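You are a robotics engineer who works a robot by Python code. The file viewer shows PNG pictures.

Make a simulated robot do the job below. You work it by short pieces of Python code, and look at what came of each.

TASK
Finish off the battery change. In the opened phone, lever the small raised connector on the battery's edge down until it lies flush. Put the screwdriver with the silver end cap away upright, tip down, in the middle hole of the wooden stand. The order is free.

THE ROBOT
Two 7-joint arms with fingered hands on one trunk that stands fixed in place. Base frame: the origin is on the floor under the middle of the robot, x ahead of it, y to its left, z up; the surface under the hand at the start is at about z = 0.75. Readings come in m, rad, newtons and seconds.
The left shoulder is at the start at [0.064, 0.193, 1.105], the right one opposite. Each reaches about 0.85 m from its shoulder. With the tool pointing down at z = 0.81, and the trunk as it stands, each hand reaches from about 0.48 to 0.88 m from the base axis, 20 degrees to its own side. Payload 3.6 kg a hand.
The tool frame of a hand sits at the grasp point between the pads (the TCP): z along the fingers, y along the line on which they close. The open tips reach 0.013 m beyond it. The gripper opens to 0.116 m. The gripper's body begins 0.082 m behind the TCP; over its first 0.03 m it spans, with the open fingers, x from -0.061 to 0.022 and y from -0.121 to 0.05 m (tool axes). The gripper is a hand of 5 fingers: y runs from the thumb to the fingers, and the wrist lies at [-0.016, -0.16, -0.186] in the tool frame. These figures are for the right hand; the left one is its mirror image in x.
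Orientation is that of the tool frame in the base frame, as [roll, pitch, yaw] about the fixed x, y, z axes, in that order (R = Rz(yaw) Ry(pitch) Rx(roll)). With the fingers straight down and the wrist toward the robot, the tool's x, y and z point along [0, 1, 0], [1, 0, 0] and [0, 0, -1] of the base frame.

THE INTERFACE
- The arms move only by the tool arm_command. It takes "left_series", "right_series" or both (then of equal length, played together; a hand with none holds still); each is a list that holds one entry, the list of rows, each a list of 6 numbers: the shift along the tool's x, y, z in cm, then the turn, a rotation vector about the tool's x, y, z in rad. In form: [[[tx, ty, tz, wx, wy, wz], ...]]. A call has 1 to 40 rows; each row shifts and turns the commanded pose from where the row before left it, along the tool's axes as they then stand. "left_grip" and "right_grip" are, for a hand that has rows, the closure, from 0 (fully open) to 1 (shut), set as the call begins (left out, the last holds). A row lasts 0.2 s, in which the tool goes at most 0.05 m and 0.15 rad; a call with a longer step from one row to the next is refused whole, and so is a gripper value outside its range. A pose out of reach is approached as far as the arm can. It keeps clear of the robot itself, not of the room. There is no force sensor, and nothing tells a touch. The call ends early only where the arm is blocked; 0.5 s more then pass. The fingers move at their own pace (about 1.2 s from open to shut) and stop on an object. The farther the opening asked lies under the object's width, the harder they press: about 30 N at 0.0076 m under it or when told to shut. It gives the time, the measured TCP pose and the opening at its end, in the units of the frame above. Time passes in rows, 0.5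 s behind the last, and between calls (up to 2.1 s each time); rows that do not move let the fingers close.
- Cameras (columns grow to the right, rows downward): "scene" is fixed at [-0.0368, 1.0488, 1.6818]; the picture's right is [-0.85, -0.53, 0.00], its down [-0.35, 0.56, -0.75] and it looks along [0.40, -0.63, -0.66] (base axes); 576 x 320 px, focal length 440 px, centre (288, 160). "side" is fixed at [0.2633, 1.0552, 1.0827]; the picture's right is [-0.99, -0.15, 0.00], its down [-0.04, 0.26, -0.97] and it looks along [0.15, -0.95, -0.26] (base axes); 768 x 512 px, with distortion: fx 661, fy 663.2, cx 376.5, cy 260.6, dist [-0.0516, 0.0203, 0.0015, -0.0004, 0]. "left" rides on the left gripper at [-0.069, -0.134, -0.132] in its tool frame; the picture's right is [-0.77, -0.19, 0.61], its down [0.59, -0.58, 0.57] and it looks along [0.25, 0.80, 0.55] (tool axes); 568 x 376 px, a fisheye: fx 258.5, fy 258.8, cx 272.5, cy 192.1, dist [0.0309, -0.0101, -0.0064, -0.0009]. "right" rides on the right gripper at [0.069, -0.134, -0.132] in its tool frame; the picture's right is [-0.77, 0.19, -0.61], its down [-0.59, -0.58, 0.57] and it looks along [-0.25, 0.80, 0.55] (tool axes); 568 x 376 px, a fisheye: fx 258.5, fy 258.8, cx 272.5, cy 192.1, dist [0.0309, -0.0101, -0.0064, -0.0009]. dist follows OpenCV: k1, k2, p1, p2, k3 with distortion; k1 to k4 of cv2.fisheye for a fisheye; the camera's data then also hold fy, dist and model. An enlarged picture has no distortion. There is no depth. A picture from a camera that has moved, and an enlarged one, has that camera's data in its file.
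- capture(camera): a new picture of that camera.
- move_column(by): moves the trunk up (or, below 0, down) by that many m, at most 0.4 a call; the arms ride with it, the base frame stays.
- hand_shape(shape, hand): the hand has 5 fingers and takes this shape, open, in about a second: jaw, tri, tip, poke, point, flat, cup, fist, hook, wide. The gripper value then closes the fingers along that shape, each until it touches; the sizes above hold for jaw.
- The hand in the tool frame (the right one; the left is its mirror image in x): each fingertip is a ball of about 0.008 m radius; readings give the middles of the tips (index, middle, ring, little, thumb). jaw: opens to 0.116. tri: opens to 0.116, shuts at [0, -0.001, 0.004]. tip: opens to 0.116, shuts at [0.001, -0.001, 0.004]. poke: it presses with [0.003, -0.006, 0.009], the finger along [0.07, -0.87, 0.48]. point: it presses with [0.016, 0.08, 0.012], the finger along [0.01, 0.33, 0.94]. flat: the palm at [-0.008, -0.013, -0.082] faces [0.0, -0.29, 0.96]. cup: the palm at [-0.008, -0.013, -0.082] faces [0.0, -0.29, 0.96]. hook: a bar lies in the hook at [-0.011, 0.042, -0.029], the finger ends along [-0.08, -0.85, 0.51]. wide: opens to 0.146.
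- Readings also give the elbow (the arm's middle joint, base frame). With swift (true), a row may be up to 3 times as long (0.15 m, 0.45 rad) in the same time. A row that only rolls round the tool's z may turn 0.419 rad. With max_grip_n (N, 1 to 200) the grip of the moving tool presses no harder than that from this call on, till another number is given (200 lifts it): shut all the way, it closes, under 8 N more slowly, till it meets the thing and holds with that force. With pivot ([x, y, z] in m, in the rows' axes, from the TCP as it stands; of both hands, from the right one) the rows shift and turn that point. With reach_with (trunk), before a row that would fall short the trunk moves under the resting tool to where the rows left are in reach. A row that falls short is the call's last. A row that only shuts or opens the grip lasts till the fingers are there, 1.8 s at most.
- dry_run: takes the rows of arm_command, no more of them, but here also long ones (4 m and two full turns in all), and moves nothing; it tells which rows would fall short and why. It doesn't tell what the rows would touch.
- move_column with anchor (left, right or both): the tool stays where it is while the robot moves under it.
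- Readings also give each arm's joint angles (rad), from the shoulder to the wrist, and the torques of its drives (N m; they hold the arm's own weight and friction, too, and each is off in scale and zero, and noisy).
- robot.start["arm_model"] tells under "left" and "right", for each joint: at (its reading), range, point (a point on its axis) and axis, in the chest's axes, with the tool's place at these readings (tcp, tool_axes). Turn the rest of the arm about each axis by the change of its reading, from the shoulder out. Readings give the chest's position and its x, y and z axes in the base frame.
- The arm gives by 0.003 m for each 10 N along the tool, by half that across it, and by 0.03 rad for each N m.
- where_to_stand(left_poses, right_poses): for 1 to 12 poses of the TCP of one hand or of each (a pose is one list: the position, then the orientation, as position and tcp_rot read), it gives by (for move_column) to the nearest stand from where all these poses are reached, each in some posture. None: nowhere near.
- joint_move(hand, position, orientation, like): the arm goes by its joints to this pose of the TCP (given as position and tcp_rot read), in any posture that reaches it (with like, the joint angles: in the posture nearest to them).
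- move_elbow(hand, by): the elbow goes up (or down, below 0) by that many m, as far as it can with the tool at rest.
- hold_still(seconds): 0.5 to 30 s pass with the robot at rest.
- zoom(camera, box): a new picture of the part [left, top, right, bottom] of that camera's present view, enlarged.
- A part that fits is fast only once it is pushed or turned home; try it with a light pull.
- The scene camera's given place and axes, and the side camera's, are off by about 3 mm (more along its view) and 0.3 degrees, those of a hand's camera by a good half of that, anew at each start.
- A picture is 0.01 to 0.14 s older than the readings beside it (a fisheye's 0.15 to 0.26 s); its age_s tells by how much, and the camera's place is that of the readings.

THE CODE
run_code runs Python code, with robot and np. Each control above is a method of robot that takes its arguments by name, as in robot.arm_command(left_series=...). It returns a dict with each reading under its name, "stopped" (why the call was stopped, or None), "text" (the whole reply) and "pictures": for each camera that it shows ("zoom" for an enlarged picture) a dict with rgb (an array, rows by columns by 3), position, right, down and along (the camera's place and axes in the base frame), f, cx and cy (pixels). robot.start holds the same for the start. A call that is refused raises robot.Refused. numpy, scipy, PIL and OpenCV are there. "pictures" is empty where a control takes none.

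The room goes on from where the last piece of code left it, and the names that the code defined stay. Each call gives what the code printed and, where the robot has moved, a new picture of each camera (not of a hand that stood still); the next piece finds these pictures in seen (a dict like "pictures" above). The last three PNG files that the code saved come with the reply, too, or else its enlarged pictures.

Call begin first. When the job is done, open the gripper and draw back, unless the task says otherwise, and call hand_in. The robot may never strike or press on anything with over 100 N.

Request:
begin()

```text
The code runs in /workdir/runs/start0.
clock: 0.0
left_position: [0.342, 0.48, 1.0336]
left_tcp_rot: [3.141, 0.0, 1.57]
left_width: 0.1159
left_shape: jaw
left_fingertips: [[-0.0092, 0.066, 0.0051], [0.0094, 0.0659, 0.0049], [0.0284, 0.0656, 0.0001], [0.044, 0.0649, -0.0195], [-0.0004, -0.0669, 0.0036]]
left_joint angles: [-0.182, 1.063, 1.26, 2.119, 1.477, -1.702, 0.042]
left_joint torques: [1.32, 12.41, 4.43, 2.05, -0.01, 1.39, 0.07]
left_elbow: [0.0173, 0.4785, 0.9887]
right_position: [0.6111, 0.0142, 1.0013]
right_tcp_rot: [-3.139, 0.0, 1.571]
right_width: 0.1157
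right_shape: jaw
right_fingertips: [[0.008, 0.0652, 0.0046], [-0.0107, 0.0666, 0.005], [-0.0276, 0.0662, 0.0001], [-0.0444, 0.0664, -0.02], [-0.0004, -0.0663, 0.0038]]
right_joint angles: [1.632, 0.737, -1.072, 1.847, -2.321, 1.6, -1.773]
right_joint torques: [18.24, 4.29, 6.2, -0.49, -1.46, -0.2, -0.21]
right_elbow: [0.3899, -0.2812, 1.1395]
trunk travel left (down, up): [-0.3, 0.462]
chest position: [0.0478, 0.001, 1.1071]
chest axes: [[0.987, -0.0003, -0.1604], [0.0002, 1.0, -0.0004], [0.1604, 0.0004, 0.987]]
at 0 s; pictures: scene, right, left, side
```

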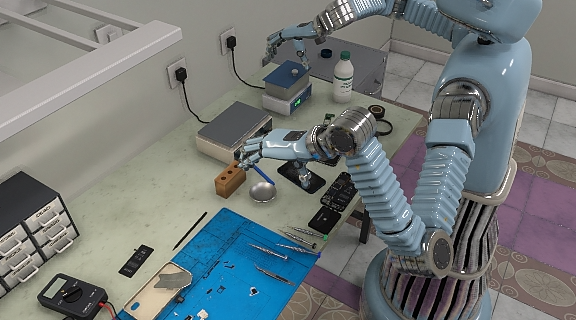

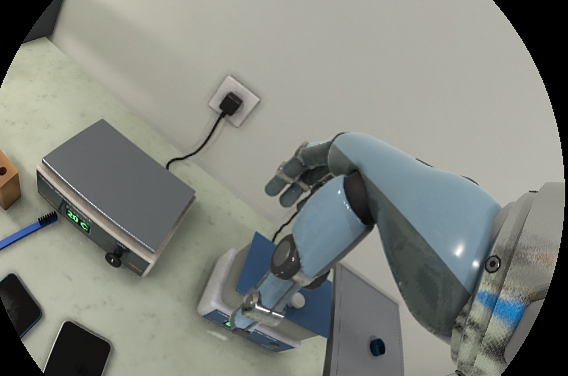

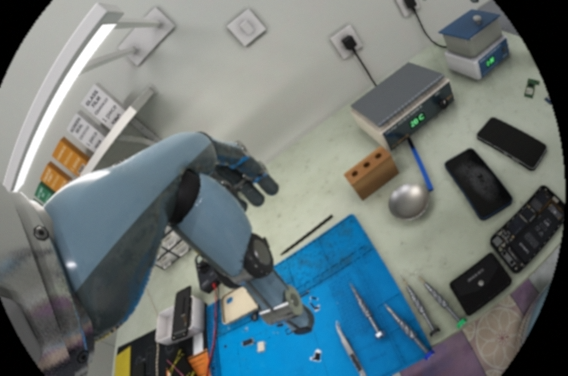

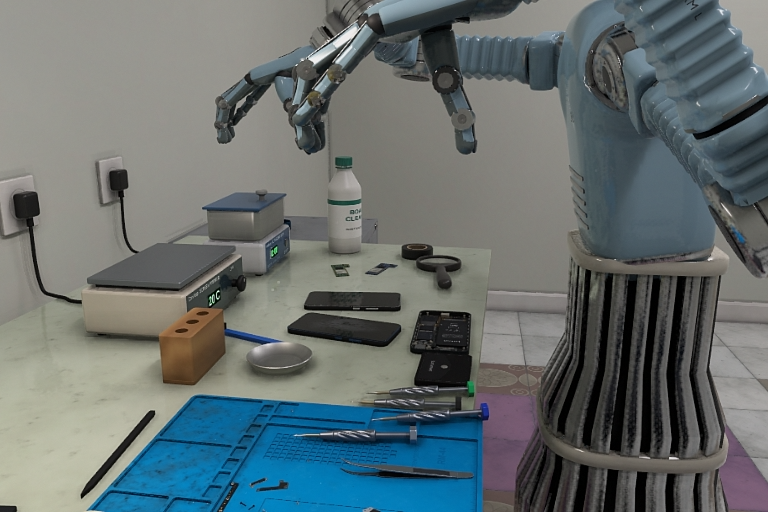

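```python
import json
print(robot.start.keys())
print(robot.start['arm_model'])
for k,v in robot.start['pictures'].items():
    print(k,{a:b for a,b in v.items() if a!='rgb'})
r=robot.zoom(camera='side',box=[280,360,520,500])
r=robot.zoom(camera='side',box=[390,290,510,400])
r=robot.zoom(camera='side',box=[130,280,330,410])
```

```text
dict_keys(['stopped', 'text', 'clock', 'left_position', 'left_tcp_rot', 'left_width', 'left_shape', 'left_fingertips', 'left_joint angles', 'left_joint torques', 'left_elbow', 'right_position', 'right_tcp_rot', 'right_width', 'right_shape', 'right_fingertips', 'right_joint angles', 'right_joint torques', 'right_elbow', 'trunk travel left (down, up)', 'chest position', 'chest axes', 'pictures', 'arm_model'])
{'left': {'at': [-0.18151, 1.06203, 1.2596, 2.11953, 1.47707, -1.70239, 0.04206], 'range': [[-1.15192, 2.96706], [-0.40143, 2.56563], [-2.56563, 2.56563], [0.03491, 2.51327], [-2.86234, 2.86234], [-2.00713, 2.00713], [-3.00197, 3.00197]], 'point': [[0.0196, 0.1241, 0.0001], [0.0159, 0.192, 0.0004], [0.0037, 0.2735, -0.0441], [-0.0125, 0.4776, -0.1255], [0.0299, 0.5027, -0.0423], [0.1133, 0.4945, 0.1347], [0.1595, 0.4945, 0.1049]], 'axis': [[0.0002, -0.9552, -0.2959], [0.9836, 0.0535, -0.172], [0.1304, -0.8701, 0.4754], [0.8984, -0.0991, -0.4279], [-0.4259, 0.0419, -0.9038], [-0.0229, -0.9991, -0.0354], [-0.8408, 0.0001, 0.5413]], 'slides': [False, False, False, False, False, False, False], 'tcp': [0.3012, 0.4783, -0.0236], 'tool_axes': [[0.0002, 1.0, 0.0001], [0.9871, -0.0002, 0.1603], [0.1603, 0.0001, -0.9871]]}, 'right': {'at': [1.63153, 0.7367, -1.07233, 1.84586, -2.32059, 1.60082, -1.77238], 'range': [[-1.15192, 2.96706], [-0.40143, 2.56563], [-2.56563, 2.56563], [0.03491, 2.51327], [-2.86234, 2.86234], [-2.00713, 2.00713], [-3.00197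, 3.00197]], 'point': [[0.0196, -0.125, 0.0], [0.0397, -0.1868, 0.0203], [0.1243, -0.2231, 0.037], [0.3318, -0.2813, 0.0828], [0.3676, -0.1947, 0.1068], [0.3838, -0.003, 0.1431], [0.43, -0.0029, 0.1133]], 'axis': [[0.0, -0.9555, 0.2951], [0.0611, -0.2946, -0.9537], [0.9045, -0.3878, 0.1777], [-0.2554, -0.1588, 0.9537], [0.083, 0.9792, 0.1852], [-0.5309, 0.2008, -0.8233], [0.8405, 0.0006, -0.5418]], 'slides': [False, False, False, False, False, False, False], 'tcp': [0.5716, 0.0134, -0.0153], 'tool_axes': [[-0.0002, 1.0, 0.0007], [0.9872, 0.0001, 0.1597], [0.1597, 0.0008, -0.9872]]}}
scene {'position': array([-0.0368,  1.0488,  1.6818]), 'right': array([-0.8458, -0.5335,  0.    ]), 'down': array([-0.3542,  0.5616, -0.7477]), 'along': array([ 0.3989, -0.6324, -0.664 ]), 'f': 439.6, 'cx': 288.0, 'cy': 160.0, 'age_s': 0.073}
right {'position': array([0.4777, 0.0844, 1.1325]), 'right': array([ 0.1873, -0.769 ,  0.6112]), 'down': array([-0.5788, -0.5891, -0.5639]), 'along': array([ 0.7937, -0.2482, -0.5554]), 'f': 258.5, 'cx': 272.5, 'cy': 192.1, 'fy': 258.8, 'dist': array([ 0.0309, -0.0101, -0.0064, -0.0009]), 'model': 'fisheye', 'age_s': 0.237}
left {'position': array([0.2085, 0.4096, 1.1692]), 'right': array([-0.1869, -0.7691, -0.6112]), 'down': array([-0.5768,  0.5895, -0.5654]), 'along': array([ 0.7952,  0.2468, -0.5538]), 'f': 258.5, 'cx': 272.5, 'cy': 192.1, 'fy': 258.8, 'dist': array([ 0.0309, -0.0101, -0.0064, -0.0009]), 'model': 'fisheye', 'age_s': 0.184}
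side {'position': array([0.2633, 1.0552, 1.0827]), 'right': array([-0.9884, -0.1517,  0.    ]), 'down': array([-0.0391,  0.255 , -0.9662]), 'along': array([ 0.1466, -0.955 , -0.258 ]), 'f': 661.0, 'cx': 376.5, 'cy': 260.6, 'fy': 663.2, 'dist': array([-0.0516,  0.0203,  0.0015, -0.0004,  0.    ]), 'model': 'radial', 'age_s': 0.091}
at 0 s; pictures: 002_zoom.png, 003_zoom.png, 004_zoom.png
```

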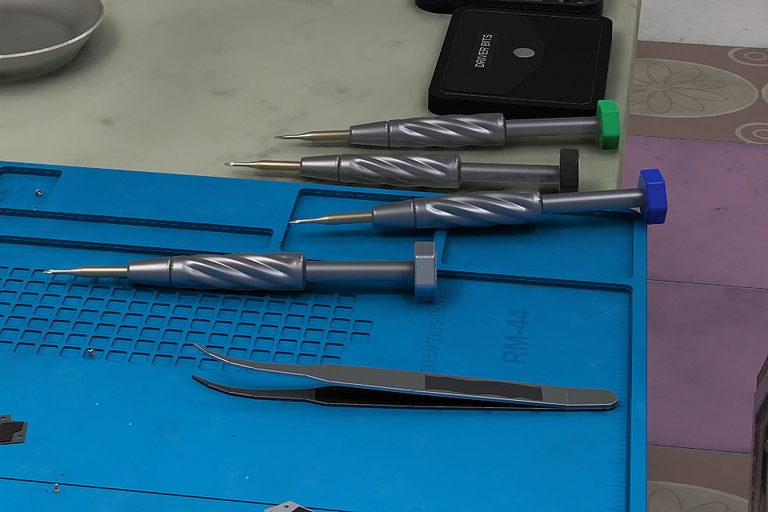

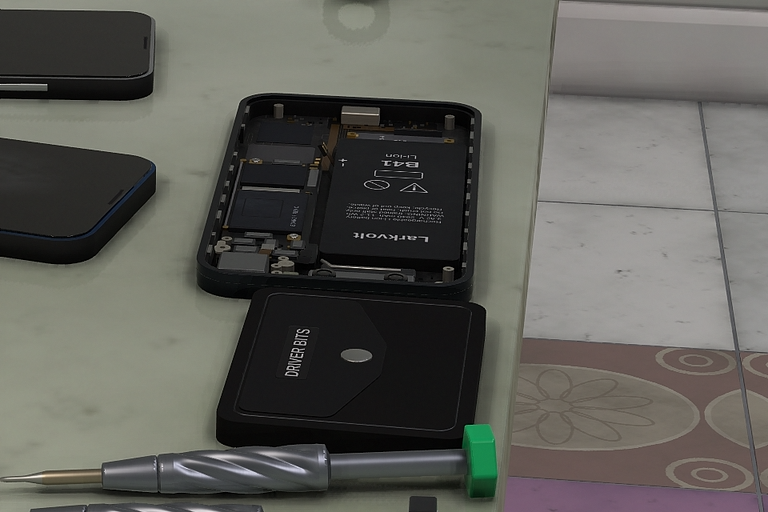

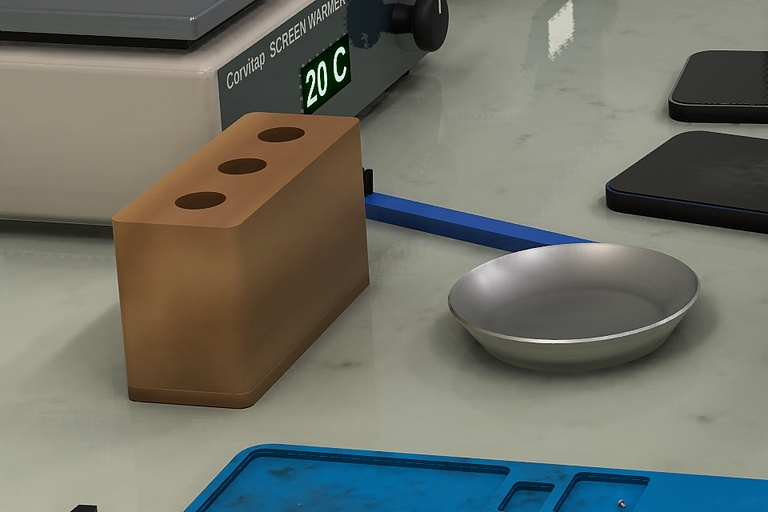

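```python
import cv2
from PIL import Image
from scipy.spatial.transform import Rotation as Rot
np.set_printoptions(precision=4,suppress=True)
def ray(p,u,v):
    m=p.get('model')
    fx=p['f']; fy=p.get('fy',fx)
    K=np.array([[fx,0,p['cx']],[0,fy,p['cy']],[0,0,1.]])
    pt=np.array([[[u,v]]],float)
    if m=='fisheye':
        x,y=(u-p['cx'])/fx,(v-p['cy'])/fy
        td=np.hypot(x,y); k=p['dist']; th=td
        for i in range(30):
            f=th*(1+k[0]*th**2+k[1]*th**4+k[2]*th**6+k[3]*th**8)-td
            df=1+3*k[0]*th**2+5*k[1]*th**4+7*k[2]*th**6+9*k[3]*th**8
            th-=f/df
        d=np.array([x/td*np.sin(th),y/td*np.sin(th),np.cos(th)]) if td>1e-9 else np.array([0,0,1.])
    elif m=='radial':
        q=cv2.undistortPoints(pt,K,np.array(p['dist'],float))[0,0]; d=np.array([q[0],q[1],1])
    else:
        d=np.array([(u-p['cx'])/fx,(v-p['cy'])/fy,1])
    w=d[0]*np.array(p['right'])+d[1]*np.array(p['down'])+d[2]*np.array(p['along'])
    return np.array(p['position']),w/np.linalg.norm(w)
def onz(p,u,v,z):
    o,d=ray(p,u,v); return o+d*(z-o[2])/d[2]
def proj(p,X):
    X=np.array(X,float)-p['position']
    c=np.array([X@p['right'],X@p['down'],X@p['along']])
    fx=p['f']; fy=p.get('fy',fx); m=p.get('model')
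    if m=='fisheye':
        r=np.hypot(c[0],c[1]); th=np.arctan2(r,c[2]); k=p['dist']
        td=th*(1+k[0]*th**2+k[1]*th**4+k[2]*th**6+k[3]*th**8)
        return np.array([p['cx']+fx*td*c[0]/r,p['cy']+fy*td*c[1]/r])
    x,y=c[0]/c[2],c[1]/c[2]
    if m=='radial':
        k1,k2,p1,p2,k3=p['dist']; r2=x*x+y*y; s=1+k1*r2+k2*r2*r2+k3*r2**3
        x,y=x*s+2*p1*x*y+p2*(r2+2*x*x), y*s+p1*(r2+2*y*y)+2*p2*x*y
    return np.array([p['cx']+fx*x,p['cy']+fy*y])
def tri(obs):
    A=np.zeros((3,3));b=np.zeros(3);rs=[]
    for p,u,v in obs:
        o,d=ray(p,u,v);M=np.eye(3)-np.outer(d,d);A+=M;b+=M@o;rs.append((o,M))
    X=np.linalg.solve(A,b)
    return X,[round(float(np.linalg.norm(M@(X-o))),4) for o,M in rs]
def zm(cam,box):
    return robot.zoom(camera=cam,box=[int(round(b)) for b in box])['pictures']['zoom']
def zat(cam,p,X,w,h=None):
    u,v=proj(p,X); h=h or w*p['rgb'].shape[0]/p['rgb'].shape[1]
    H,W=p['rgb'].shape[:2]
    l=min(max(u-w/2,0),W-w); t=min(max(v-h/2,0),H-h)
    return zm(cam,[l,t,l+w,t+h])
S0=robot.start['pictures']
zA=zm('side',[405,300,477,348])
print({a:b for a,b in zA.items() if a!='rgb'},zA['rgb'].shape)
zB=zm('left',[480,175,568,280])
print({a:b for a,b in zB.items() if a!='rgb'},zB['rgb'].shape)
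zC=zm('scene',[290,160,386,240])
print(onz(S0['side'],441,330,0.758), onz(S0['side'],360,436,0.76),onz(S0['side'],193,320,0.80))
```

```text
{'position': array([0.2633, 1.0552, 1.0827]), 'right': array([-0.9884, -0.1517,  0.    ]), 'down': array([-0.0391,  0.255 , -0.9662]), 'along': array([ 0.1466, -0.955 , -0.258 ]), 'f': 7034.7, 'cx': -303.9, 'cy': -417.1, 'age_s': 0.091} (512, 768, 3)
{'position': array([0.2085, 0.4096, 1.1692]), 'right': array([-0.1869, -0.7691, -0.6112]), 'down': array([-0.5768,  0.5895, -0.5654]), 'along': array([ 0.7952,  0.2468, -0.5538]), 'f': 132.4, 'cx': 283.8, 'cy': 283.8, 'age_s': 0.184} (568, 568, 3)
[0.3049 0.2026 0.758 ] [0.3643 0.5006 0.76  ] [0.6065 0.3255 0.8   ]
at 0 s; pictures: 005_zoom.png, 006_zoom.png, 007_zoom.png
```

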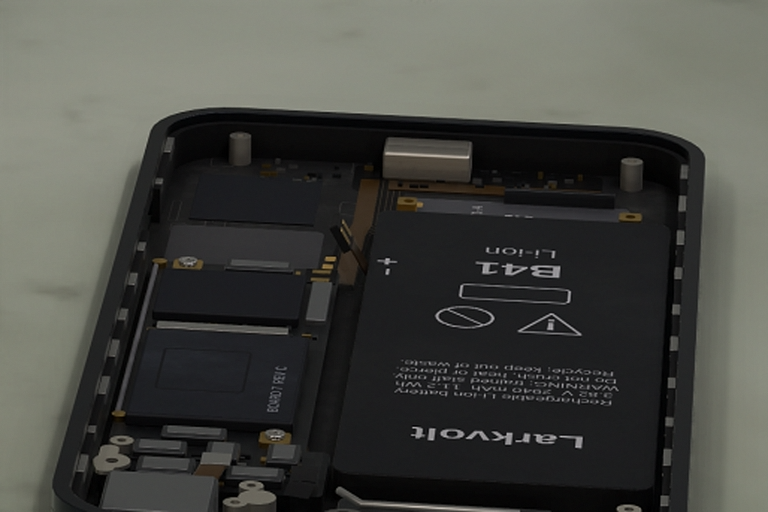

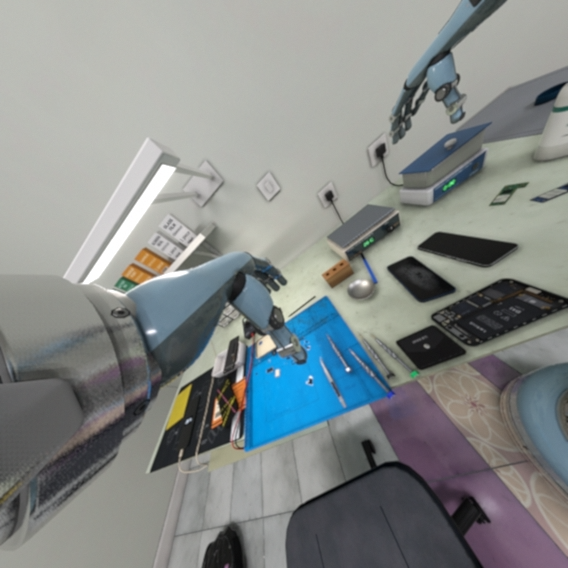

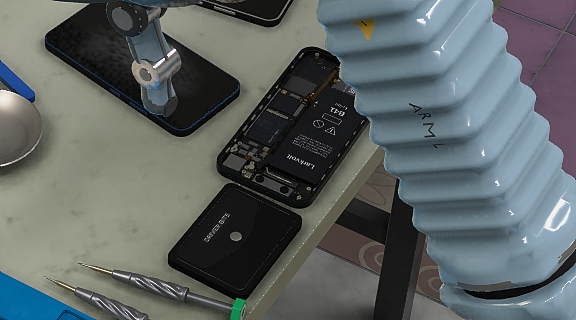

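```python
z1=zm('side',[425,314,449,330])
z2=zm('scene',[330,165,362,183])
z3=zm('left',[440,190,540,270])
print({a:b for a,b in z3.items() if a!='rgb'},z3['rgb'].shape)
```

```text
{'position': array([0.2085, 0.4096, 1.1692]), 'right': array([-0.1869, -0.7691, -0.6112]), 'down': array([-0.5768,  0.5895, -0.5654]), 'along': array([ 0.7952,  0.2468, -0.5538]), 'f': 573.5, 'cx': -428.1, 'cy': 142.6, 'age_s': 0.184} (568, 568, 3)
at 0 s; pictures: 008_zoom.png, 009_zoom.png, 010_zoom.png
```

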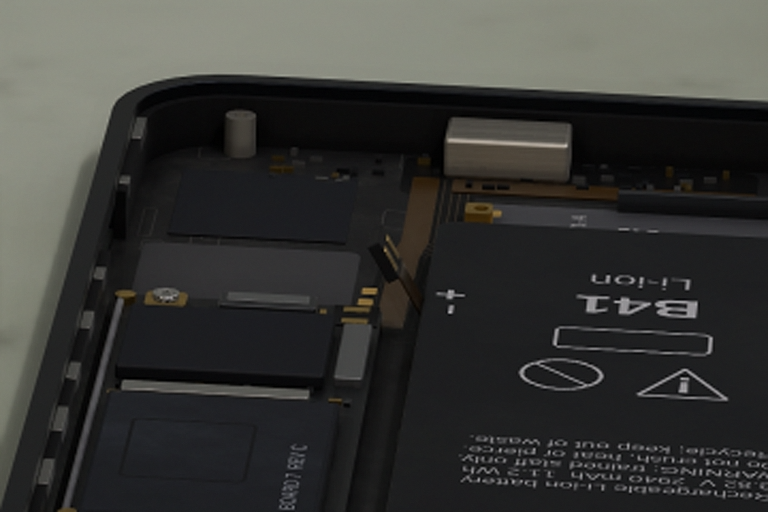

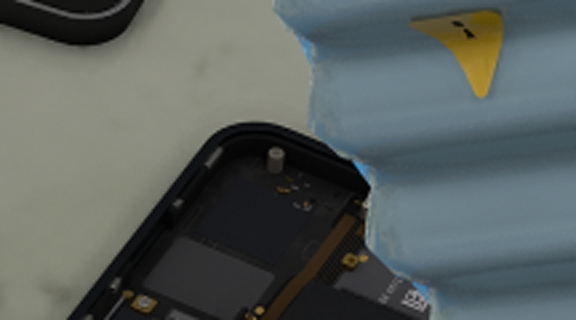

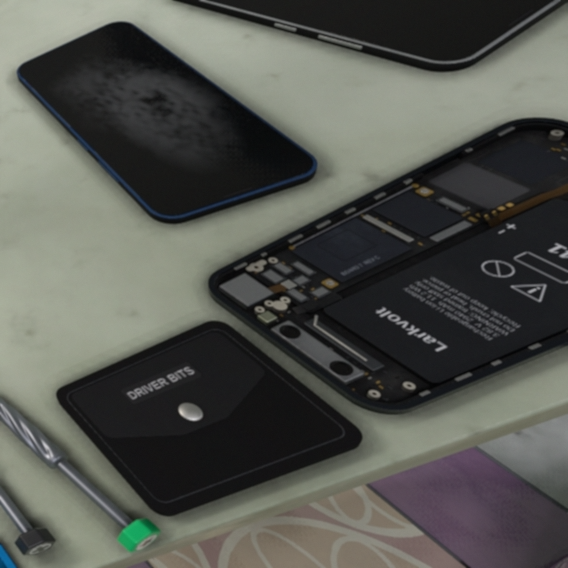

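```python
z2=zm('scene',[325,173,357,191])
z3=zm('left',[515,200,545,230])
z4=zm('left',[335,270,405,345])
print({a:b for a,b in z3.items() if a!='rgb'},z3['rgb'].shape)
```

```text
{'position': array([0.2085, 0.4096, 1.1692]), 'right': array([-0.1869, -0.7691, -0.6112]), 'down': array([-0.5768,  0.5895, -0.5654]), 'along': array([ 0.7952,  0.2468, -0.5538]), 'f': 1393.7, 'cx': -1848.7, 'cy': 85.9, 'age_s': 0.184} (568, 568, 3)
at 0 s; pictures: 011_zoom.png, 012_zoom.png, 013_zoom.png
```

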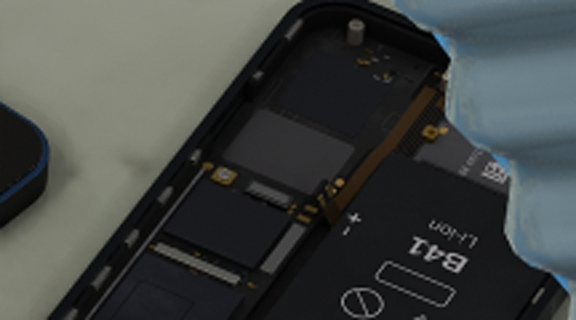

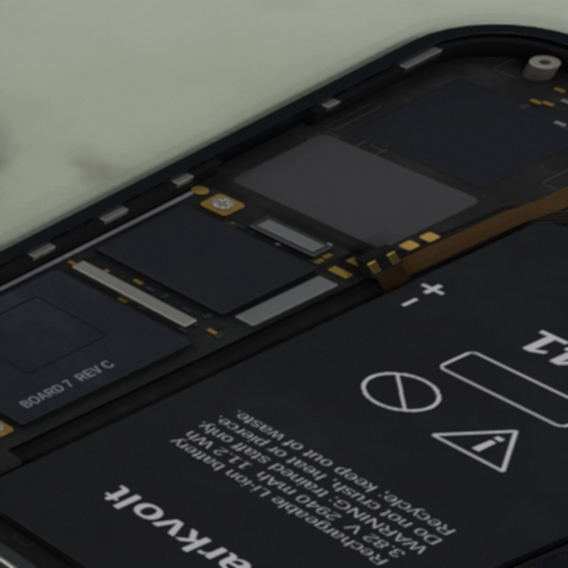

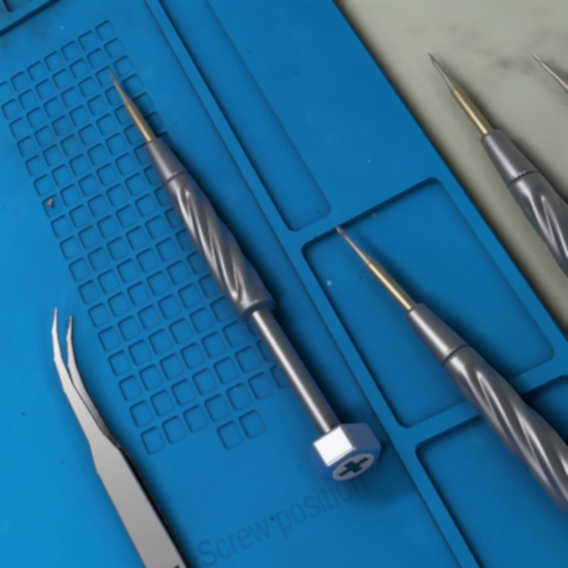

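```python
print('screw',tri([(z1,166,295),(z2,222,175),(z3,222,203)]))
print('post',tri([(z1,240,115),(z2,356,23),(z3,545,62)]))
print('plus',tri([(z1,451,295),(z2,354,217),(z3,432,289)]))
print('conn',tri([(z1,378,240),(z2,328,187),(z3,368,255)]))
z5=zm('side',[280,400,430,470])
z6=zm('side',[150,295,240,395])
z7=zm('left',[340,140,405,205])
```

```text
screw (array([0.3358, 0.1793, 0.7576]), [0.0042, 0.0036, 0.0007])
post (array([0.3327, 0.1304, 0.7585]), [0.0043, 0.0038, 0.0005])
plus (array([0.3096, 0.1775, 0.7585]), [0.0043, 0.0037, 0.0006])
conn (array([0.3159, 0.1793, 0.7643]), [0.004, 0.0031, 0.0013])
at 0 s; pictures: 014_zoom.png, 015_zoom.png, 016_zoom.png
```

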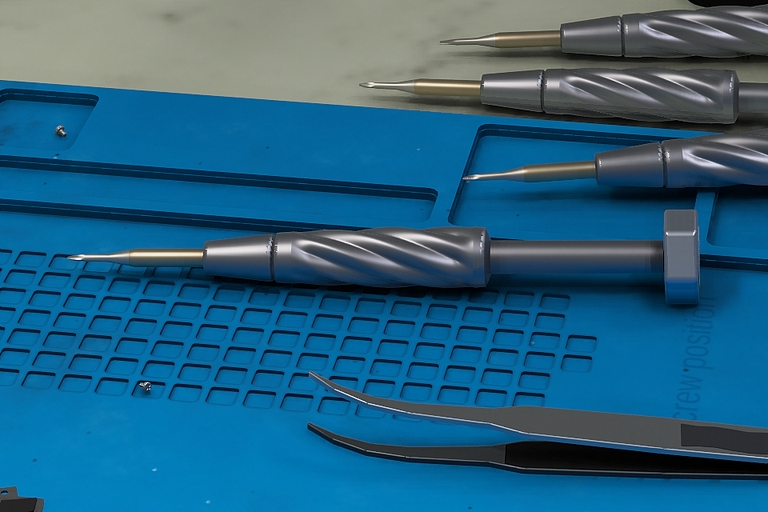

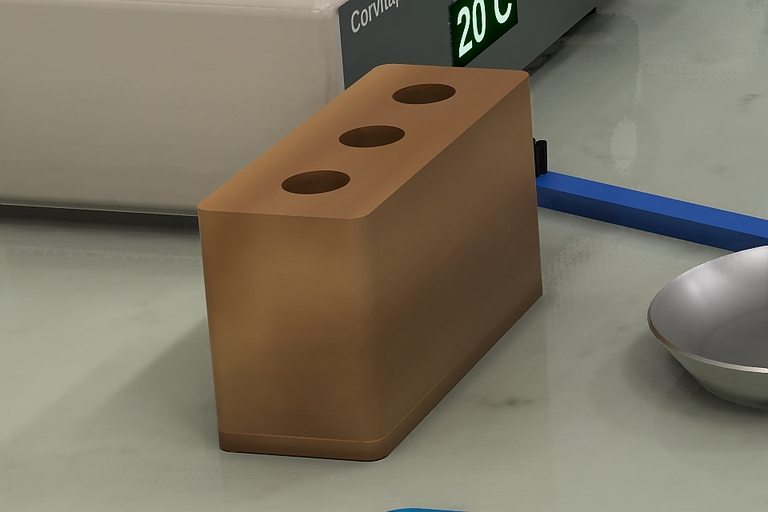

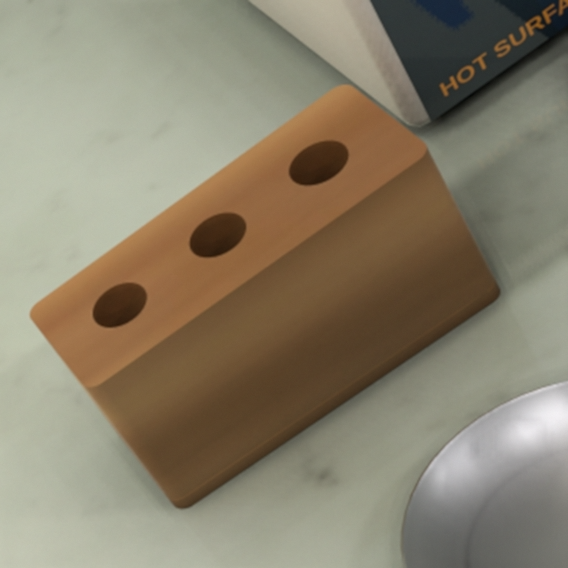

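```python
for n,a,b in [('h1',(316,182),(120,305)),('h2',(371.5,136),(218,235)),('h3',(424,94),(319,163)),('botcorner',(378,459),(183,506)),('botcorner2',(542,293),(499,293))]:
    print(n,tri([(z6,*a),(z7,*b)]))
for n,a,b in [('tip',(68,258),(112,75)),('cone',(204,258),(152,143)),('ring',(274,257),(176,180)),('bodyend',(488,257),(255,305)),('cap',(682,257),(346,452))]:
    print(n,tri([(z5,*a),(z4,*b)]))
print(z5['f'],z6['f'])
z8=zm('scene',[235,225,325,290])
z9=zm('scene',[200,150,290,215])
z10=zm('side',[60,390,210,510])
```

```text
h1 (array([0.5951, 0.3845, 0.8105]), [0.002, 0.002])
h2 (array([0.5951, 0.3546, 0.8106]), [0.0019, 0.0019])
h3 (array([0.5949, 0.3247, 0.8106]), [0.002, 0.002])
botcorner (array([0.5771, 0.4027, 0.7525]), [0.0023, 0.0023])
botcorner2 (array([0.5763, 0.3062, 0.7525]), [0.0026, 0.0026])
tip (array([0.4306, 0.5041, 0.7577]), [0.0018, 0.0018])
cone (array([0.4051, 0.5023, 0.759 ]), [0.0021, 0.0021])
ring (array([0.3921, 0.5008, 0.7595]), [0.0022, 0.0022])
bodyend (array([0.3528, 0.4969, 0.7609]), [0.0029, 0.0029])
cap (array([0.316 , 0.4936, 0.7617]), [0.002, 0.002])
3368.0 3369.0
at 0 s; pictures: 017_zoom.png, 018_zoom.png, 019_zoom.png
```

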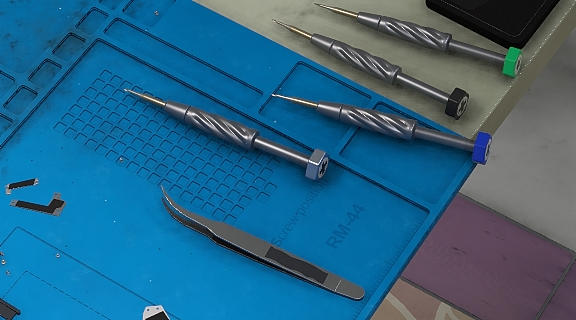

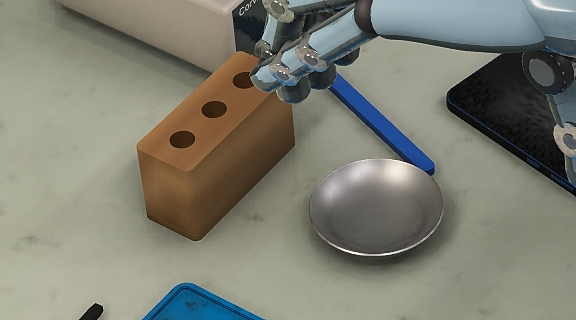

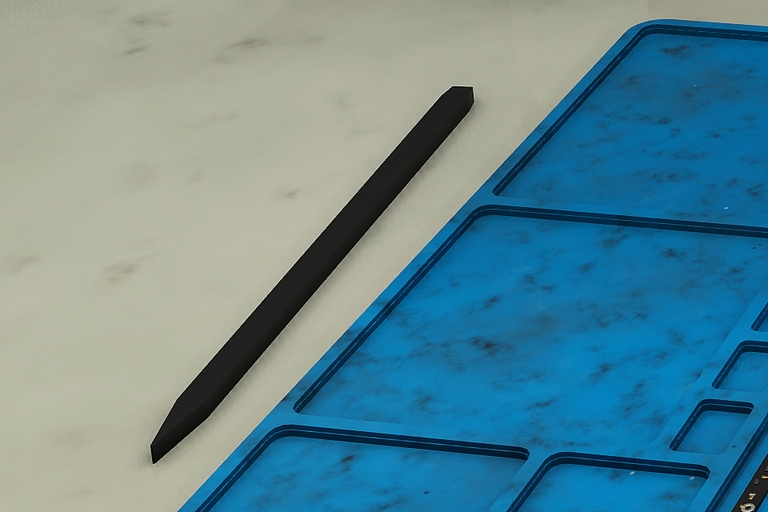

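```python
from scipy.optimize import least_squares
ST=dict(robot.start)
def upd(r):
    global ST
    for k,v in r.items():
        if k not in('pictures',): ST[k]=v
    return r
def pose(h):
    return np.array(ST[h+'_position'],float),Rot.from_euler('xyz',ST[h+'_tcp_rot']).as_matrix()
def eul(R): return Rot.from_matrix(R).as_euler('xyz').tolist()
def Rz(d): return Rot.from_euler('z',d,degrees=True).as_matrix()
def Rx(d): return Rot.from_euler('x',d,degrees=True).as_matrix()
def Ry(d): return Rot.from_euler('y',d,degrees=True).as_matrix()
R0=np.array([[0,1,0],[1,0,0],[0,0,-1.]]).T
def rows_to(p0,Ra,p1,Rb,step=0.03,astep=0.10,nmin=1):
    rv=Rot.from_matrix(Ra.T@Rb).as_rotvec()
    n=int(max(nmin,np.ceil(np.linalg.norm(p1-p0)/step),np.ceil(np.linalg.norm(rv)/astep)))
    rows=[];R=Ra.copy();dR=Rot.from_rotvec(rv/n).as_matrix()
    for i in range(n):
        t=R.T@((p1-p0)/n)*100
        rows.append([*map(float,t),*map(float,rv/n)]);R=R@dR
    return rows
def show(h):
    p,R=pose(h)
    print(h,'p',p,'x',R[:,0],'y',R[:,1],'z',R[:,2],'w',ST[h+'_width'],'\n q',ST[h+'_joint angles'],'elbow',ST[h+'_elbow'],'\n tq',ST[h+'_joint torques'],'stopped',ST['stopped'])
def go(h,p1,Rb=None,step=0.03,astep=0.10,grip=None,nmin=1,quiet=False,**kw):
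    p0,Ra=pose(h); Rb=Ra if Rb is None else Rb
    rows=rows_to(p0,Ra,np.array(p1,float),Rb,step,astep,nmin)
    for i in range(0,len(rows),40):
        a={h+'_series':[rows[i:i+40]]}
        if grip is not None:a[h+'_grip']=grip
        r=upd(robot.arm_command(**a,**kw))
        if r['stopped']: print('STOPPED',r['stopped']);break
    if not quiet: show(h)
    return r
def dry(h,*poses):
    p0,Ra=pose(h);rows=[]
    for p1,Rb in poses:
        rows+=rows_to(p0,Ra,np.array(p1,float),Rb,0.1,0.3);p0,Ra=np.array(p1,float),Rb
    r=robot.dry_run(**{h+'_series':[rows]});print(r['text']);return r
AM=robot.start['arm_model']
def fk(h,q,chest=None):
    m=AM[h];R=np.eye(3);t=np.zeros(3);pts=[]
    for i in range(7):
        a=np.array(m['axis'][i]);a/=np.linalg.norm(a);c=np.array(m['point'][i])
        pts.append(R@c+t)
        Ri=Rot.from_rotvec(a*(q[i]-m['at'][i])).as_matrix()
        t=t+R@(c-Ri@c);R=R@Ri
    p=R@np.array(m['tcp'])+t;Rt=R@np.array(m['tool_axes']).T
    cp,cR=chest if chest is not None else (np.array(ST['chest position']),np.array(ST['chest axes']).T)
    return cp+cR@p,cR@Rt,[cp+cR@x for x in pts]
def ik(h,p,R,q0,chest=None,w=0.002):
    rg=np.array(AM[h]['range'])
    def f(q):
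        a,B,_=fk(h,q,chest)
        return np.r_[a-p,0.2*Rot.from_matrix(B.T@R).as_rotvec(),w*(q-q0)]
    s=least_squares(f,np.clip(q0,rg[:,0]+0.031,rg[:,1]-0.031),bounds=(rg[:,0]+0.03,rg[:,1]-0.03))
    return s.x,np.linalg.norm(s.fun[:6])
for h in('left','right'):
    a,B,pts=fk(h,ST[h+'_joint angles']);print(a,pose(h)[0],pts[3],pts[5])
def iks(h,p,R,n=12,chest=None):
    rg=np.array(AM[h]['range']);rs=np.random.RandomState(0);out=[]
    for i in range(n):
        q0=np.array(ST[h+'_joint angles']) if i==0 else rs.uniform(rg[:,0],rg[:,1])*0.7
        q,e=ik(h,np.array(p),R,q0,chest,w=0.0003)
        if e<0.002: out.append(q)
    return out
for al in(0,20,35,45):
    R=Rz(-85)@R0@Ry(-al)
    print('alpha',al,R[:,0],R[:,2])
    for q in iks('left',[0.345,0.497,0.765],R,6): print('   ',q,fk('left',q)[2][3])
```

```text
[0.3414 0.4794 1.0356] [0.342  0.48   1.0336] [0.0154 0.4787 0.9853] [0.1813 0.4956 1.222 ]
[0.6094 0.0146 1.0008] [0.6111 0.0142 1.0013] [ 0.3885 -0.2804  1.1359] [ 0.4492 -0.0021  1.1871]
alpha 0 [0.9962 0.0872 0.    ] [ 0.  0. -1.]
    [ 0.2414  1.0748  0.3462  0.9406  1.6899 -1.9768 -1.9491] [0.129  0.4683 0.9653]
    [ 0.3073  1.4681 -0.5587  0.9458 -0.6645  1.603   0.9796] [0.1319 0.4975 1.0598]
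    [ 0.6288  1.5785 -1.1959  0.9616 -0.3428  1.5137  0.8209] [0.1557 0.4958 1.0958]
    [ 0.799   1.5929 -1.473   0.9647 -0.2328  1.495   0.7588] [0.1666 0.4931 1.1065]
alpha 20 [ 0.9361  0.0819 -0.342 ] [-0.3407 -0.0298 -0.9397]
    [ 0.7877  1.2231 -0.915   0.3932  2.2645 -1.9771 -2.0625] [0.2299 0.4551 1.0247]
    [ 0.7874  1.2233 -0.9144  0.3936 -0.8772  1.9771  1.0795] [0.2298 0.4552 1.0247]
    [ 0.8649  1.2509 -1.2675  0.3981 -0.6067  1.9341  1.0308] [0.2342 0.4553 1.0333]
    [ 0.9391  1.2585 -1.5663  0.3993 -0.3869  1.9091  0.9821] [0.2394 0.454  1.0394]
alpha 35 [ 0.816   0.0714 -0.5736] [-0.5714 -0.05   -0.8192]
alpha 45 [ 0.7044  0.0616 -0.7071] [-0.7044 -0.0616 -0.7071]
at 0 s; pictures: none, as the robot has not moved
```

```python
for al in(0,20,35,45):
    R=Rz(-85)@R0@Ry(al)
    print('alpha',al,R[:,0],R[:,2])
    for q in iks('left',[0.345,0.497,0.765],R,6)[:4]: print('   ',q,fk('left',q)[2][3])
# final pose, left index up: axis a=(cos,0,sin) in tool is straight down; heading = direction of tool z in plan
def Rfin(al,head):
    z=np.array([1,0,0.]);x=np.array([0,0,-1.]);y=np.cross(z,x)
    return Rz(head)@np.array([x,y,z]).T@Ry(al)
for al in (0,20,35):
  for head in (-60,-30,0,30,60):
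    R=Rfin(al,head)
    s=iks('left',[0.595,0.355,0.84],R,5)
    print(al,head,'x',R[:,0],'y',R[:,1],len(s))
    for q in s[:2]: print('   ',q,fk('left',q)[2][3],fk('left',q)[2][5])
```

```text
alpha 0 [0.9962 0.0872 0.    ] [ 0.  0. -1.]
    [ 0.2414  1.0748  0.3462  0.9406  1.6899 -1.9768 -1.9491] [0.129  0.4683 0.9653]
    [ 0.3073  1.4681 -0.5587  0.9458 -0.6645  1.603   0.9796] [0.1319 0.4975 1.0598]
    [ 0.6288  1.5785 -1.1959  0.9616 -0.3428  1.5137  0.8209] [0.1557 0.4958 1.0958]
    [ 0.799   1.5929 -1.473   0.9647 -0.2328  1.495   0.7588] [0.1666 0.4931 1.1065]
alpha 20 [0.9361 0.0819 0.342 ] [ 0.3407  0.0298 -0.9397]
    [ 0.1018  0.8634  0.7469  1.1846  1.5635 -1.9771 -2.1113] [0.0862 0.4421 0.9142]
    [-0.1035  1.5787 -0.3628  1.1719 -0.3627  1.3179  0.5952] [0.0802 0.5058 1.0918]
    [ 0.4394  1.733  -1.2163  1.1989 -0.0054  1.2749  0.3653] [0.1198 0.5017 1.1316]
    [ 1.3962  0.9285  2.493   1.1812 -1.567  -1.9771  2.8109] [0.32   0.3963 1.0754]
alpha 35 [0.816  0.0714 0.5736] [ 0.5714  0.05   -0.8192]
    [ 0.0373  0.7468  0.8938  1.2746  1.5873 -1.9324 -2.3006] [0.062  0.4215 0.8894]
    [-0.3771  1.5058 -0.1045  1.2494 -0.2741  1.2218  0.3214] [0.0411 0.5047 1.0834]
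    [ 0.3232  1.7722 -1.254   1.2849  0.2769  1.2223 -0.0462] [0.107  0.5023 1.14  ]
    [ 0.3352  1.7728 -1.2686  1.2852  0.2797  1.2228 -0.0484] [0.1075 0.5022 1.1402]
alpha 45 [0.7044 0.0616 0.7071] [ 0.7044  0.0616 -0.7071]
    [ 0.0199  0.672   0.9765  1.2954  1.6078 -1.9166 -2.4497] [0.0527 0.4062 0.8746]
    [-0.4563  1.3874  0.039   1.2675 -0.2988  1.2119  0.1782] [0.0133 0.499  1.06  ]
    [ 0.2115  1.7583 -1.219   1.3021  0.4333  1.2447 -0.3033] [0.0996 0.5036 1.1342]
    [ 0.2295  1.7594 -1.2411  1.3026  0.4378  1.2462 -0.3067] [0.1004 0.5035 1.1346]
0 -60 x [ 0.  0. -1.] y [0.866 0.5   0.   ] 5
    [ 0.3998  0.0624  0.9295  1.5485  1.3362 -1.0455  0.1876] [0.1649 0.2262 0.8058] [0.3632 0.4364 0.8238]
    [ 0.1271  0.4492  0.3677  1.5335 -1.2872  0.5263 -2.972 ] [0.0915 0.3363 0.8258] [0.3632 0.4363 0.8238]
0 -30 x [ 0.  0. -1.] y [0.5   0.866 0.   ] 5
    [ 0.4657 -0.3714  1.0036  1.835   0.9798 -0.5872  0.1864] [0.1627 0.0919 0.8205] [0.3536 0.3095 0.8238]
    [ 0.0557  0.6417 -0.1614  1.8125  2.1691  0.6024  0.0079] [0.0728 0.3755 0.849 ] [0.3536 0.3095 0.8238]
0 0 x [ 0.  0. -1.] y [0. 1. 0.] 5
    [ 0.2515  0.2988 -0.2007  1.7119 -1.1919 -1.1521  2.9719] [0.1308 0.2742 0.8068] [0.4087 0.1948 0.8238]
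    [ 0.3534 -0.3714  0.5104  1.7189  1.4186  0.4251 -0.2829] [0.1407 0.0855 0.8171] [0.4086 0.1949 0.8238]
0 30 x [ 0.  0. -1.] y [-0.5    0.866  0.   ] 2
    [ 0.73   -0.3714  0.6603  1.248   0.9943  1.126   0.041 ] [0.2311 0.0712 0.8591] [0.5137 0.1232 0.8238]
    [ 0.644   0.2596 -0.3855  1.2424  1.9821  1.8117 -0.0154] [0.2489 0.2381 0.8461] [0.5137 0.1232 0.8238]
0 60 x [ 0.  0. -1.] y [-0.866  0.5    0.   ] 0
20 -60 x [-0.171   0.2962 -0.9397] y [0.866 0.5   0.   ] 5
    [ 0.36    0.1398  0.8034  1.7292  1.0087 -1.0761  0.3386] [0.1566 0.249  0.8069] [0.366  0.4314 0.8885]
    [ 0.0631  0.7343  0.1829  1.7115  1.2532 -0.409   0.7873] [0.0781 0.4054 0.8735] [0.366  0.4314 0.8886]
20 -30 x [-0.2962  0.171  -0.9397] y [0.5   0.866 0.   ] 5
    [ 0.5234 -0.3714  0.9634  2.0051  0.3576 -0.7867  0.4673] [0.1783 0.0887 0.8268] [0.3585 0.3067 0.8885]
    [ 0.3231 -0.2022  0.6701  1.9956  0.2251 -0.7094  0.8385] [0.1374 0.1414 0.8014] [0.3585 0.3067 0.8886]
20 0 x [-0.342   0.     -0.9397] y [0. 1. 0.] 5
    [ 0.2888  0.1133  0.0086  1.87   -0.9647 -1.155   2.2885] [0.1404 0.2222 0.7992] [0.4144 0.1949 0.8885]
    [ 0.3002 -0.0459  0.1421  1.871   2.1118  1.0106 -0.958 ] [0.14   0.1762 0.7981] [0.4143 0.1949 0.8885]
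20 30 x [-0.2962 -0.171  -0.9397] y [-0.5    0.866  0.   ] 5
    [ 0.6694  0.2824 -0.325   1.4164 -0.9643 -1.8978  2.725 ] [0.2571 0.2448 0.8529] [0.5187 0.126  0.8885]
    [ 0.7513 -0.3714  0.5805  1.4223  1.3457  1.1982 -0.5482] [0.2361 0.068  0.8638] [0.5186 0.126  0.8885]
20 60 x [-0.171  -0.2962 -0.9397] y [-0.866  0.5    0.   ] 2
    [1.3719 0.0262 1.4293 0.2012 0.7767 1.8246 0.17  ] [0.3768 0.1511 0.9974] [0.6431 0.1185 0.8886]
    [ 1.2986  0.1454 -0.2664  0.1903  2.4589  1.9771  0.1793] [0.3769 0.1519 0.9977] [0.643  0.1185 0.8887]
35 -60 x [-0.2868  0.4967 -0.8192] y [0.866 0.5   0.   ] 5
    [ 0.3578  0.2058  0.7004  1.8357  0.762  -1.1518  0.4324] [0.1589 0.2667 0.8115] [0.3754 0.4152 0.9337]
    [ 0.123   0.6843  0.264   1.8214  0.8738 -0.7198  0.9206] [0.0949 0.3945 0.865 ] [0.3754 0.4152 0.9337]
35 -30 x [-0.4967  0.2868 -0.8192] y [0.5   0.866 0.   ] 4
    [ 0.5447 -0.3153  0.8415  2.0642 -0.0053 -0.9669  0.5924] [0.19   0.1017 0.8267] [0.3747 0.2973 0.9337]
    [ 0.4597 -0.238   0.7196  2.06   -0.0283 -0.9684  0.7335] [0.1741 0.1262 0.8142] [0.3747 0.2973 0.9337]
35 0 x [-0.5736  0.     -0.8192] y [0. 1. 0.] 5
    [ 0.3924  0.1528  0.0178  1.9012 -0.8065 -1.4036  1.9699] [0.1741 0.2304 0.8093] [0.4331 0.1949 0.9336]
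    [ 0.418  -0.08    0.2109  1.9032  2.217   1.2116 -1.3401] [0.1741 0.1629 0.8083] [0.4331 0.1949 0.9336]
35 30 x [-0.4967 -0.2868 -0.8192] y [-0.5    0.866  0.   ] 4
    [ 0.7308  0.2755 -0.2382  1.4458 -0.854  -1.9771  2.4538] [0.2742 0.2407 0.8647] [0.5349 0.1354 0.9336]
    [ 0.8668 -0.3714  0.6619  1.4551  1.4659  1.2944 -0.8982] [0.2592 0.0626 0.8828] [0.5348 0.1354 0.9336]
35 60 x [-0.2868 -0.4967 -0.8192] y [-0.866  0.5    0.   ] 5
    [ 1.2279  0.0684  0.3988  0.5127 -1.2806 -1.9771  2.8947] [0.3669 0.1541 0.975 ] [0.6528 0.1347 0.9336]
    [ 1.4235 -0.0819  1.4656  0.5249  0.8755  1.7131 -0.1922] [0.3727 0.1148 1.0046] [0.6527 0.1347 0.9336]
at 0 s; pictures: none, as the robot has not moved
```

```python
Z=[[[0,0,0,0,0,0]]]
def grip(h,g,**kw):
    r=upd(robot.arm_command(**{h+'_series':Z,h+'_grip':g},**kw));return r
for sh in('tri','tip'):
    r=upd(robot.hand_shape(shape=sh,hand='left'));print(sh,r['left_width'],r['left_fingertips'])
    for g in(0.6,0.8,0.9):
        r=grip('left',g);print(' ',g,r['left_width'],r['left_fingertips'])
    zm('side',[270,0,530,173])
r=upd(robot.hand_shape(shape='point',hand='right'));print(r['right_width'],r['right_fingertips'])
print(r['text'])
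```

```text
tri 0.1068 [[-0.0103, 0.0652, 0.0045], [0.0094, 0.0659, 0.0049], [0.028, -0.0266, -0.048], [0.0382, -0.0289, -0.053], [-0.0004, -0.0669, 0.0036]]
  0.6 0.0435 [[-0.0088, 0.0299, 0.0049], [0.0082, 0.0301, 0.0049], [0.0256, -0.0267, -0.0523], [0.037, -0.0296, -0.0593], [-0.0003, -0.0302, 0.0047]]
  0.8 0.0163 [[-0.0088, 0.0188, 0.0051], [0.0081, 0.0187, 0.0044], [0.0259, -0.0268, -0.0511], [0.037, -0.0296, -0.0593], [-0.0007, -0.0191, 0.005]]
  0.9 0.0169 [[-0.009, 0.0146, 0.0046], [0.0086, 0.014, 0.0056], [0.0259, -0.0268, -0.0511], [0.037, -0.0296, -0.0593], [-0.0002, -0.0146, 0.0035]]
tip 0.1057 [[-0.0015, 0.0647, 0.0042], [0.0087, -0.0198, -0.0369], [0.0259, -0.0268, -0.0511], [0.037, -0.0296, -0.0593], [-0.0004, -0.0646, 0.0036]]
  0.6 0.0499 [[0.0, 0.0311, 0.004], [0.0089, -0.0201, -0.0413], [0.025, -0.0258, -0.0509], [0.037, -0.0296, -0.0593], [-0.0007, -0.0335, 0.0045]]
  0.8 0.0237 [[0.0003, 0.019, 0.0038], [0.0093, -0.0212, -0.041], [0.0255, -0.027, -0.0507], [0.037, -0.0296, -0.0593], [-0.0013, -0.0208, 0.004]]
  0.9 0.0112 [[-0.001, 0.0145, 0.0052], [0.0094, -0.0217, -0.0408], [0.0256, -0.0272, -0.0515], [0.037, -0.0296, -0.0593], [-0.0018, -0.0134, 0.0039]]
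0.0001 [[0.0163, 0.0797, 0.0024], [-0.0098, -0.027, -0.0467], [-0.0267, -0.0318, -0.0537], [-0.0376, -0.0319, -0.0589], [0.0197, 0.0309, -0.038]]
clock: 12.7
left_position: [0.3418, 0.4801, 1.0337]
left_tcp_rot: [3.141, 0.0, 1.57]
left_width: 0.0114
left_shape: tip
left_fingertips: [[-0.001, 0.0145, 0.0052], [0.0094, -0.0217, -0.0408], [0.0256, -0.0272, -0.0515], [0.037, -0.0296, -0.0593], [-0.0018, -0.0134, 0.0039]]
left_joint angles: [-0.182, 1.063, 1.26, 2.119, 1.477, -1.702, 0.042]
left_joint torques: [1.05, 12.44, 5.12, 1.87, -0.01, 1.28, -0.02]
left_elbow: [0.0173, 0.4785, 0.9887]
right_position: [0.611, 0.0142, 1.0015]
right_tcp_rot: [-3.139, 0.0, 1.571]
right_width: 0.0001
right_shape: point
right_fingertips: [[0.0163, 0.0797, 0.0024], [-0.0098, -0.027, -0.0467], [-0.0267, -0.0318, -0.0537], [-0.0376, -0.0319, -0.0589], [0.0197, 0.0309, -0.038]]
right_joint angles: [1.632, 0.737, -1.072, 1.845, -2.32, 1.602, -1.772]
right_joint torques: [17.96, 4.37, 5.71, 0.31, -1.5, -0.23, -0.25]
right_elbow: [0.3899, -0.2812, 1.1395]
trunk travel left (down, up): [-0.3, 0.462]
chest position: [0.0478, 0.001, 1.1071]
chest axes: [[0.9871, -0.0001, -0.1604], [0.0, 1.0, -0.0004], [0.1604, 0.0004, 0.9871]]
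at 13 s; pictures: scene, right, left, side, 024_zoom.png, 029_zoom.png
```

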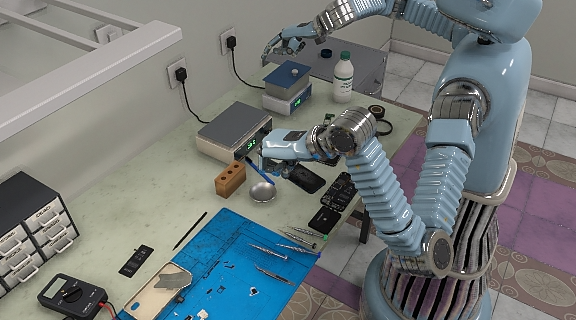

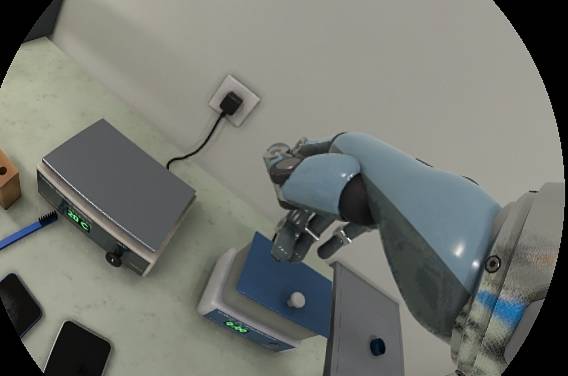

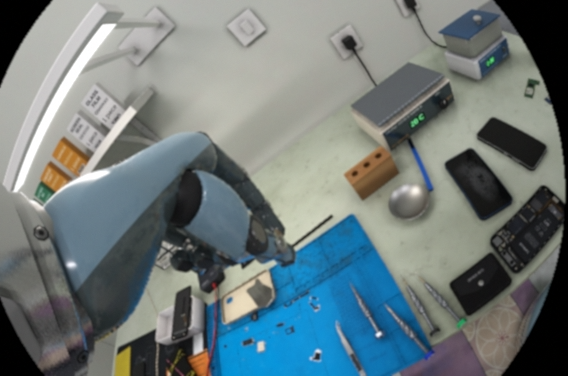

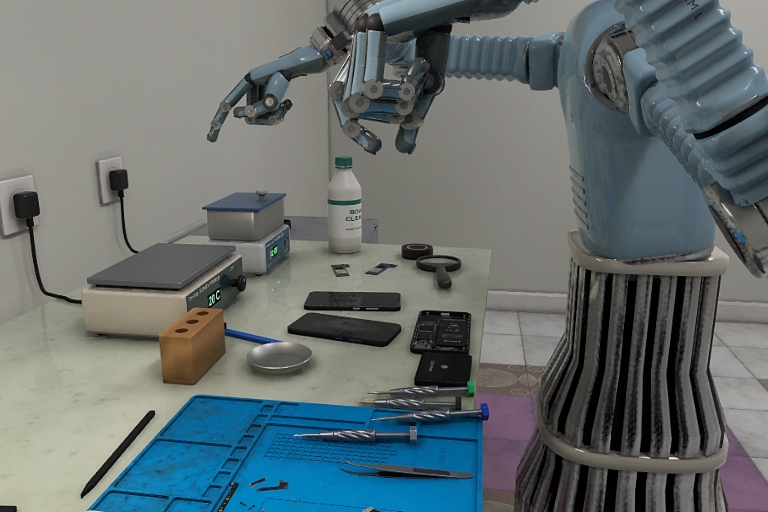

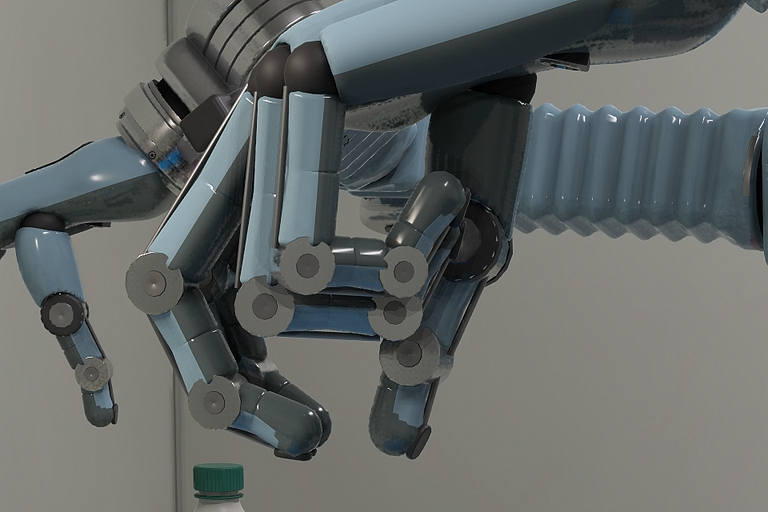

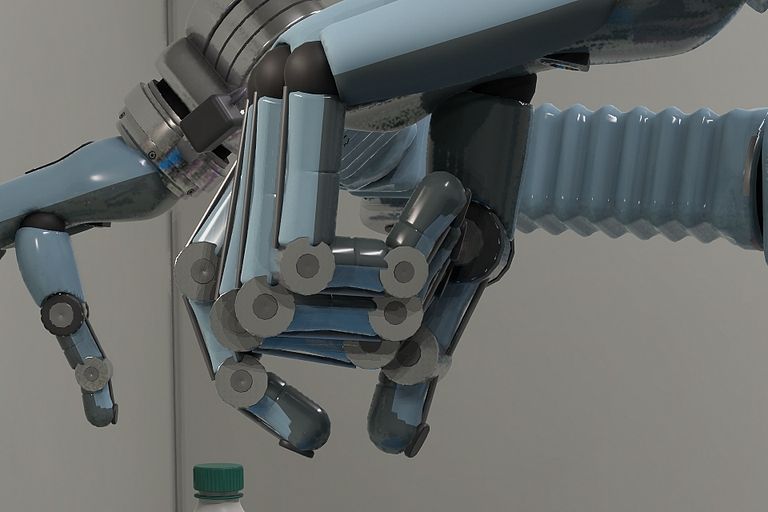

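```python
print('bottle',tri([(S0['side'],344,160),(S0['scene'],346,55)]))
FT=np.array([0.0163,0.0797,0.0024])
for yaw in (45,60,75,90):
    R=Rz(yaw)@R0
    p=np.array([0.312,0.178,0.86])-R@FT
    p2=np.array([0.312,0.178,0.766])-R@FT
    q,e=ik('right',p,R,np.array(ST['right_joint angles']))
    print(yaw,p,q,e,fk('right',q)[2][3],fk('right',q)[2][5])
    dry('right',(p+[0,0,0.08],R),(p,R),(p2,R))
```

```text
bottle (array([ 0.5282, -0.2293,  0.9393]), [0.0031, 0.0031])
45 [0.2672 0.1101 0.8624] [ 2.9371 -0.0929 -2.0938  2.4833 -2.7823  0.8615  0.003 ] 0.0347778917785899 [0.1818 0.0357 1.3424] [0.18   0.03   1.0529]
right hand would fall short: row 3, 4, 5, 6 (row 3: joint 4, 6 at its end (1 is at the shoulder); short by 0.035 m and 0.07 rad; another posture of the arm reaches the last pose; with reach_with the robot looks for a place from which the rows are in reach)
right fingertips at the last pose, as now bent (base frame): [[0.311, 0.177, 0.764], [0.255, 0.084, 0.814], [0.263, 0.069, 0.821], [0.271, 0.06, 0.826], [0.275, 0.145, 0.805]]
60 [0.2863 0.1008 0.8624] [ 0.5234  0.0646 -0.7055  2.4833 -2.7164  1.8796 -2.972 ] 0.029788100522777156 [ 0.2017 -0.1774  0.8176] [ 0.2548 -0.0218  1.0559]
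right hand would fall short: row 3, 4, 5, 6 (row 3: joint 4, 6 at its end (1 is at the shoulder); short by 0.017 m and 0.052 rad; another posture of the arm reaches the last pose; with reach_with the robot looks for a place from which the rows are in reach)
right fingertips at the last pose, as now bent (base frame): [[0.312, 0.177, 0.764], [0.281, 0.072, 0.814], [0.292, 0.06, 0.821], [0.303, 0.054, 0.826], [0.285, 0.137, 0.805]]
75 [0.3071 0.0968 0.8624] [ 0.6738  0.4289 -0.6926  2.4833 -2.3241  1.5128 -2.972 ] 0.0032247930224553836 [ 0.2554 -0.2793  0.8619] [ 0.2858 -0.0604  1.0489]
right hand would fall short: row 5, 6 (row 5: joint 4, 6, 7 at its end (1 is at the shoulder); short by 0.023 m and 0.087 rad; another posture of the arm reaches the last pose; with reach_with the robot looks for a place from which the rows are in reach)
right fingertips at the last pose, as now bent (base frame): [[0.312, 0.177, 0.764], [0.309, 0.068, 0.814], [0.323, 0.059, 0.821], [0.335, 0.056, 0.826], [0.296, 0.131, 0.805]]
90 [0.3283 0.0983 0.8624] [ 1.2975  0.8911 -1.2381  2.3242 -1.9385  0.7434 -2.972 ] 9.204115240285739e-05 [ 0.3491 -0.3512  1.0548] [ 0.3444 -0.0618  1.0488]
every row is in reach
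right fingertips at the last pose, as now bent (base frame): [[0.312, 0.177, 0.764], [0.338, 0.071, 0.814], [0.354, 0.066, 0.821], [0.366, 0.066, 0.826], [0.309, 0.129, 0.805]]
at 13 s; pictures: scene, side
```

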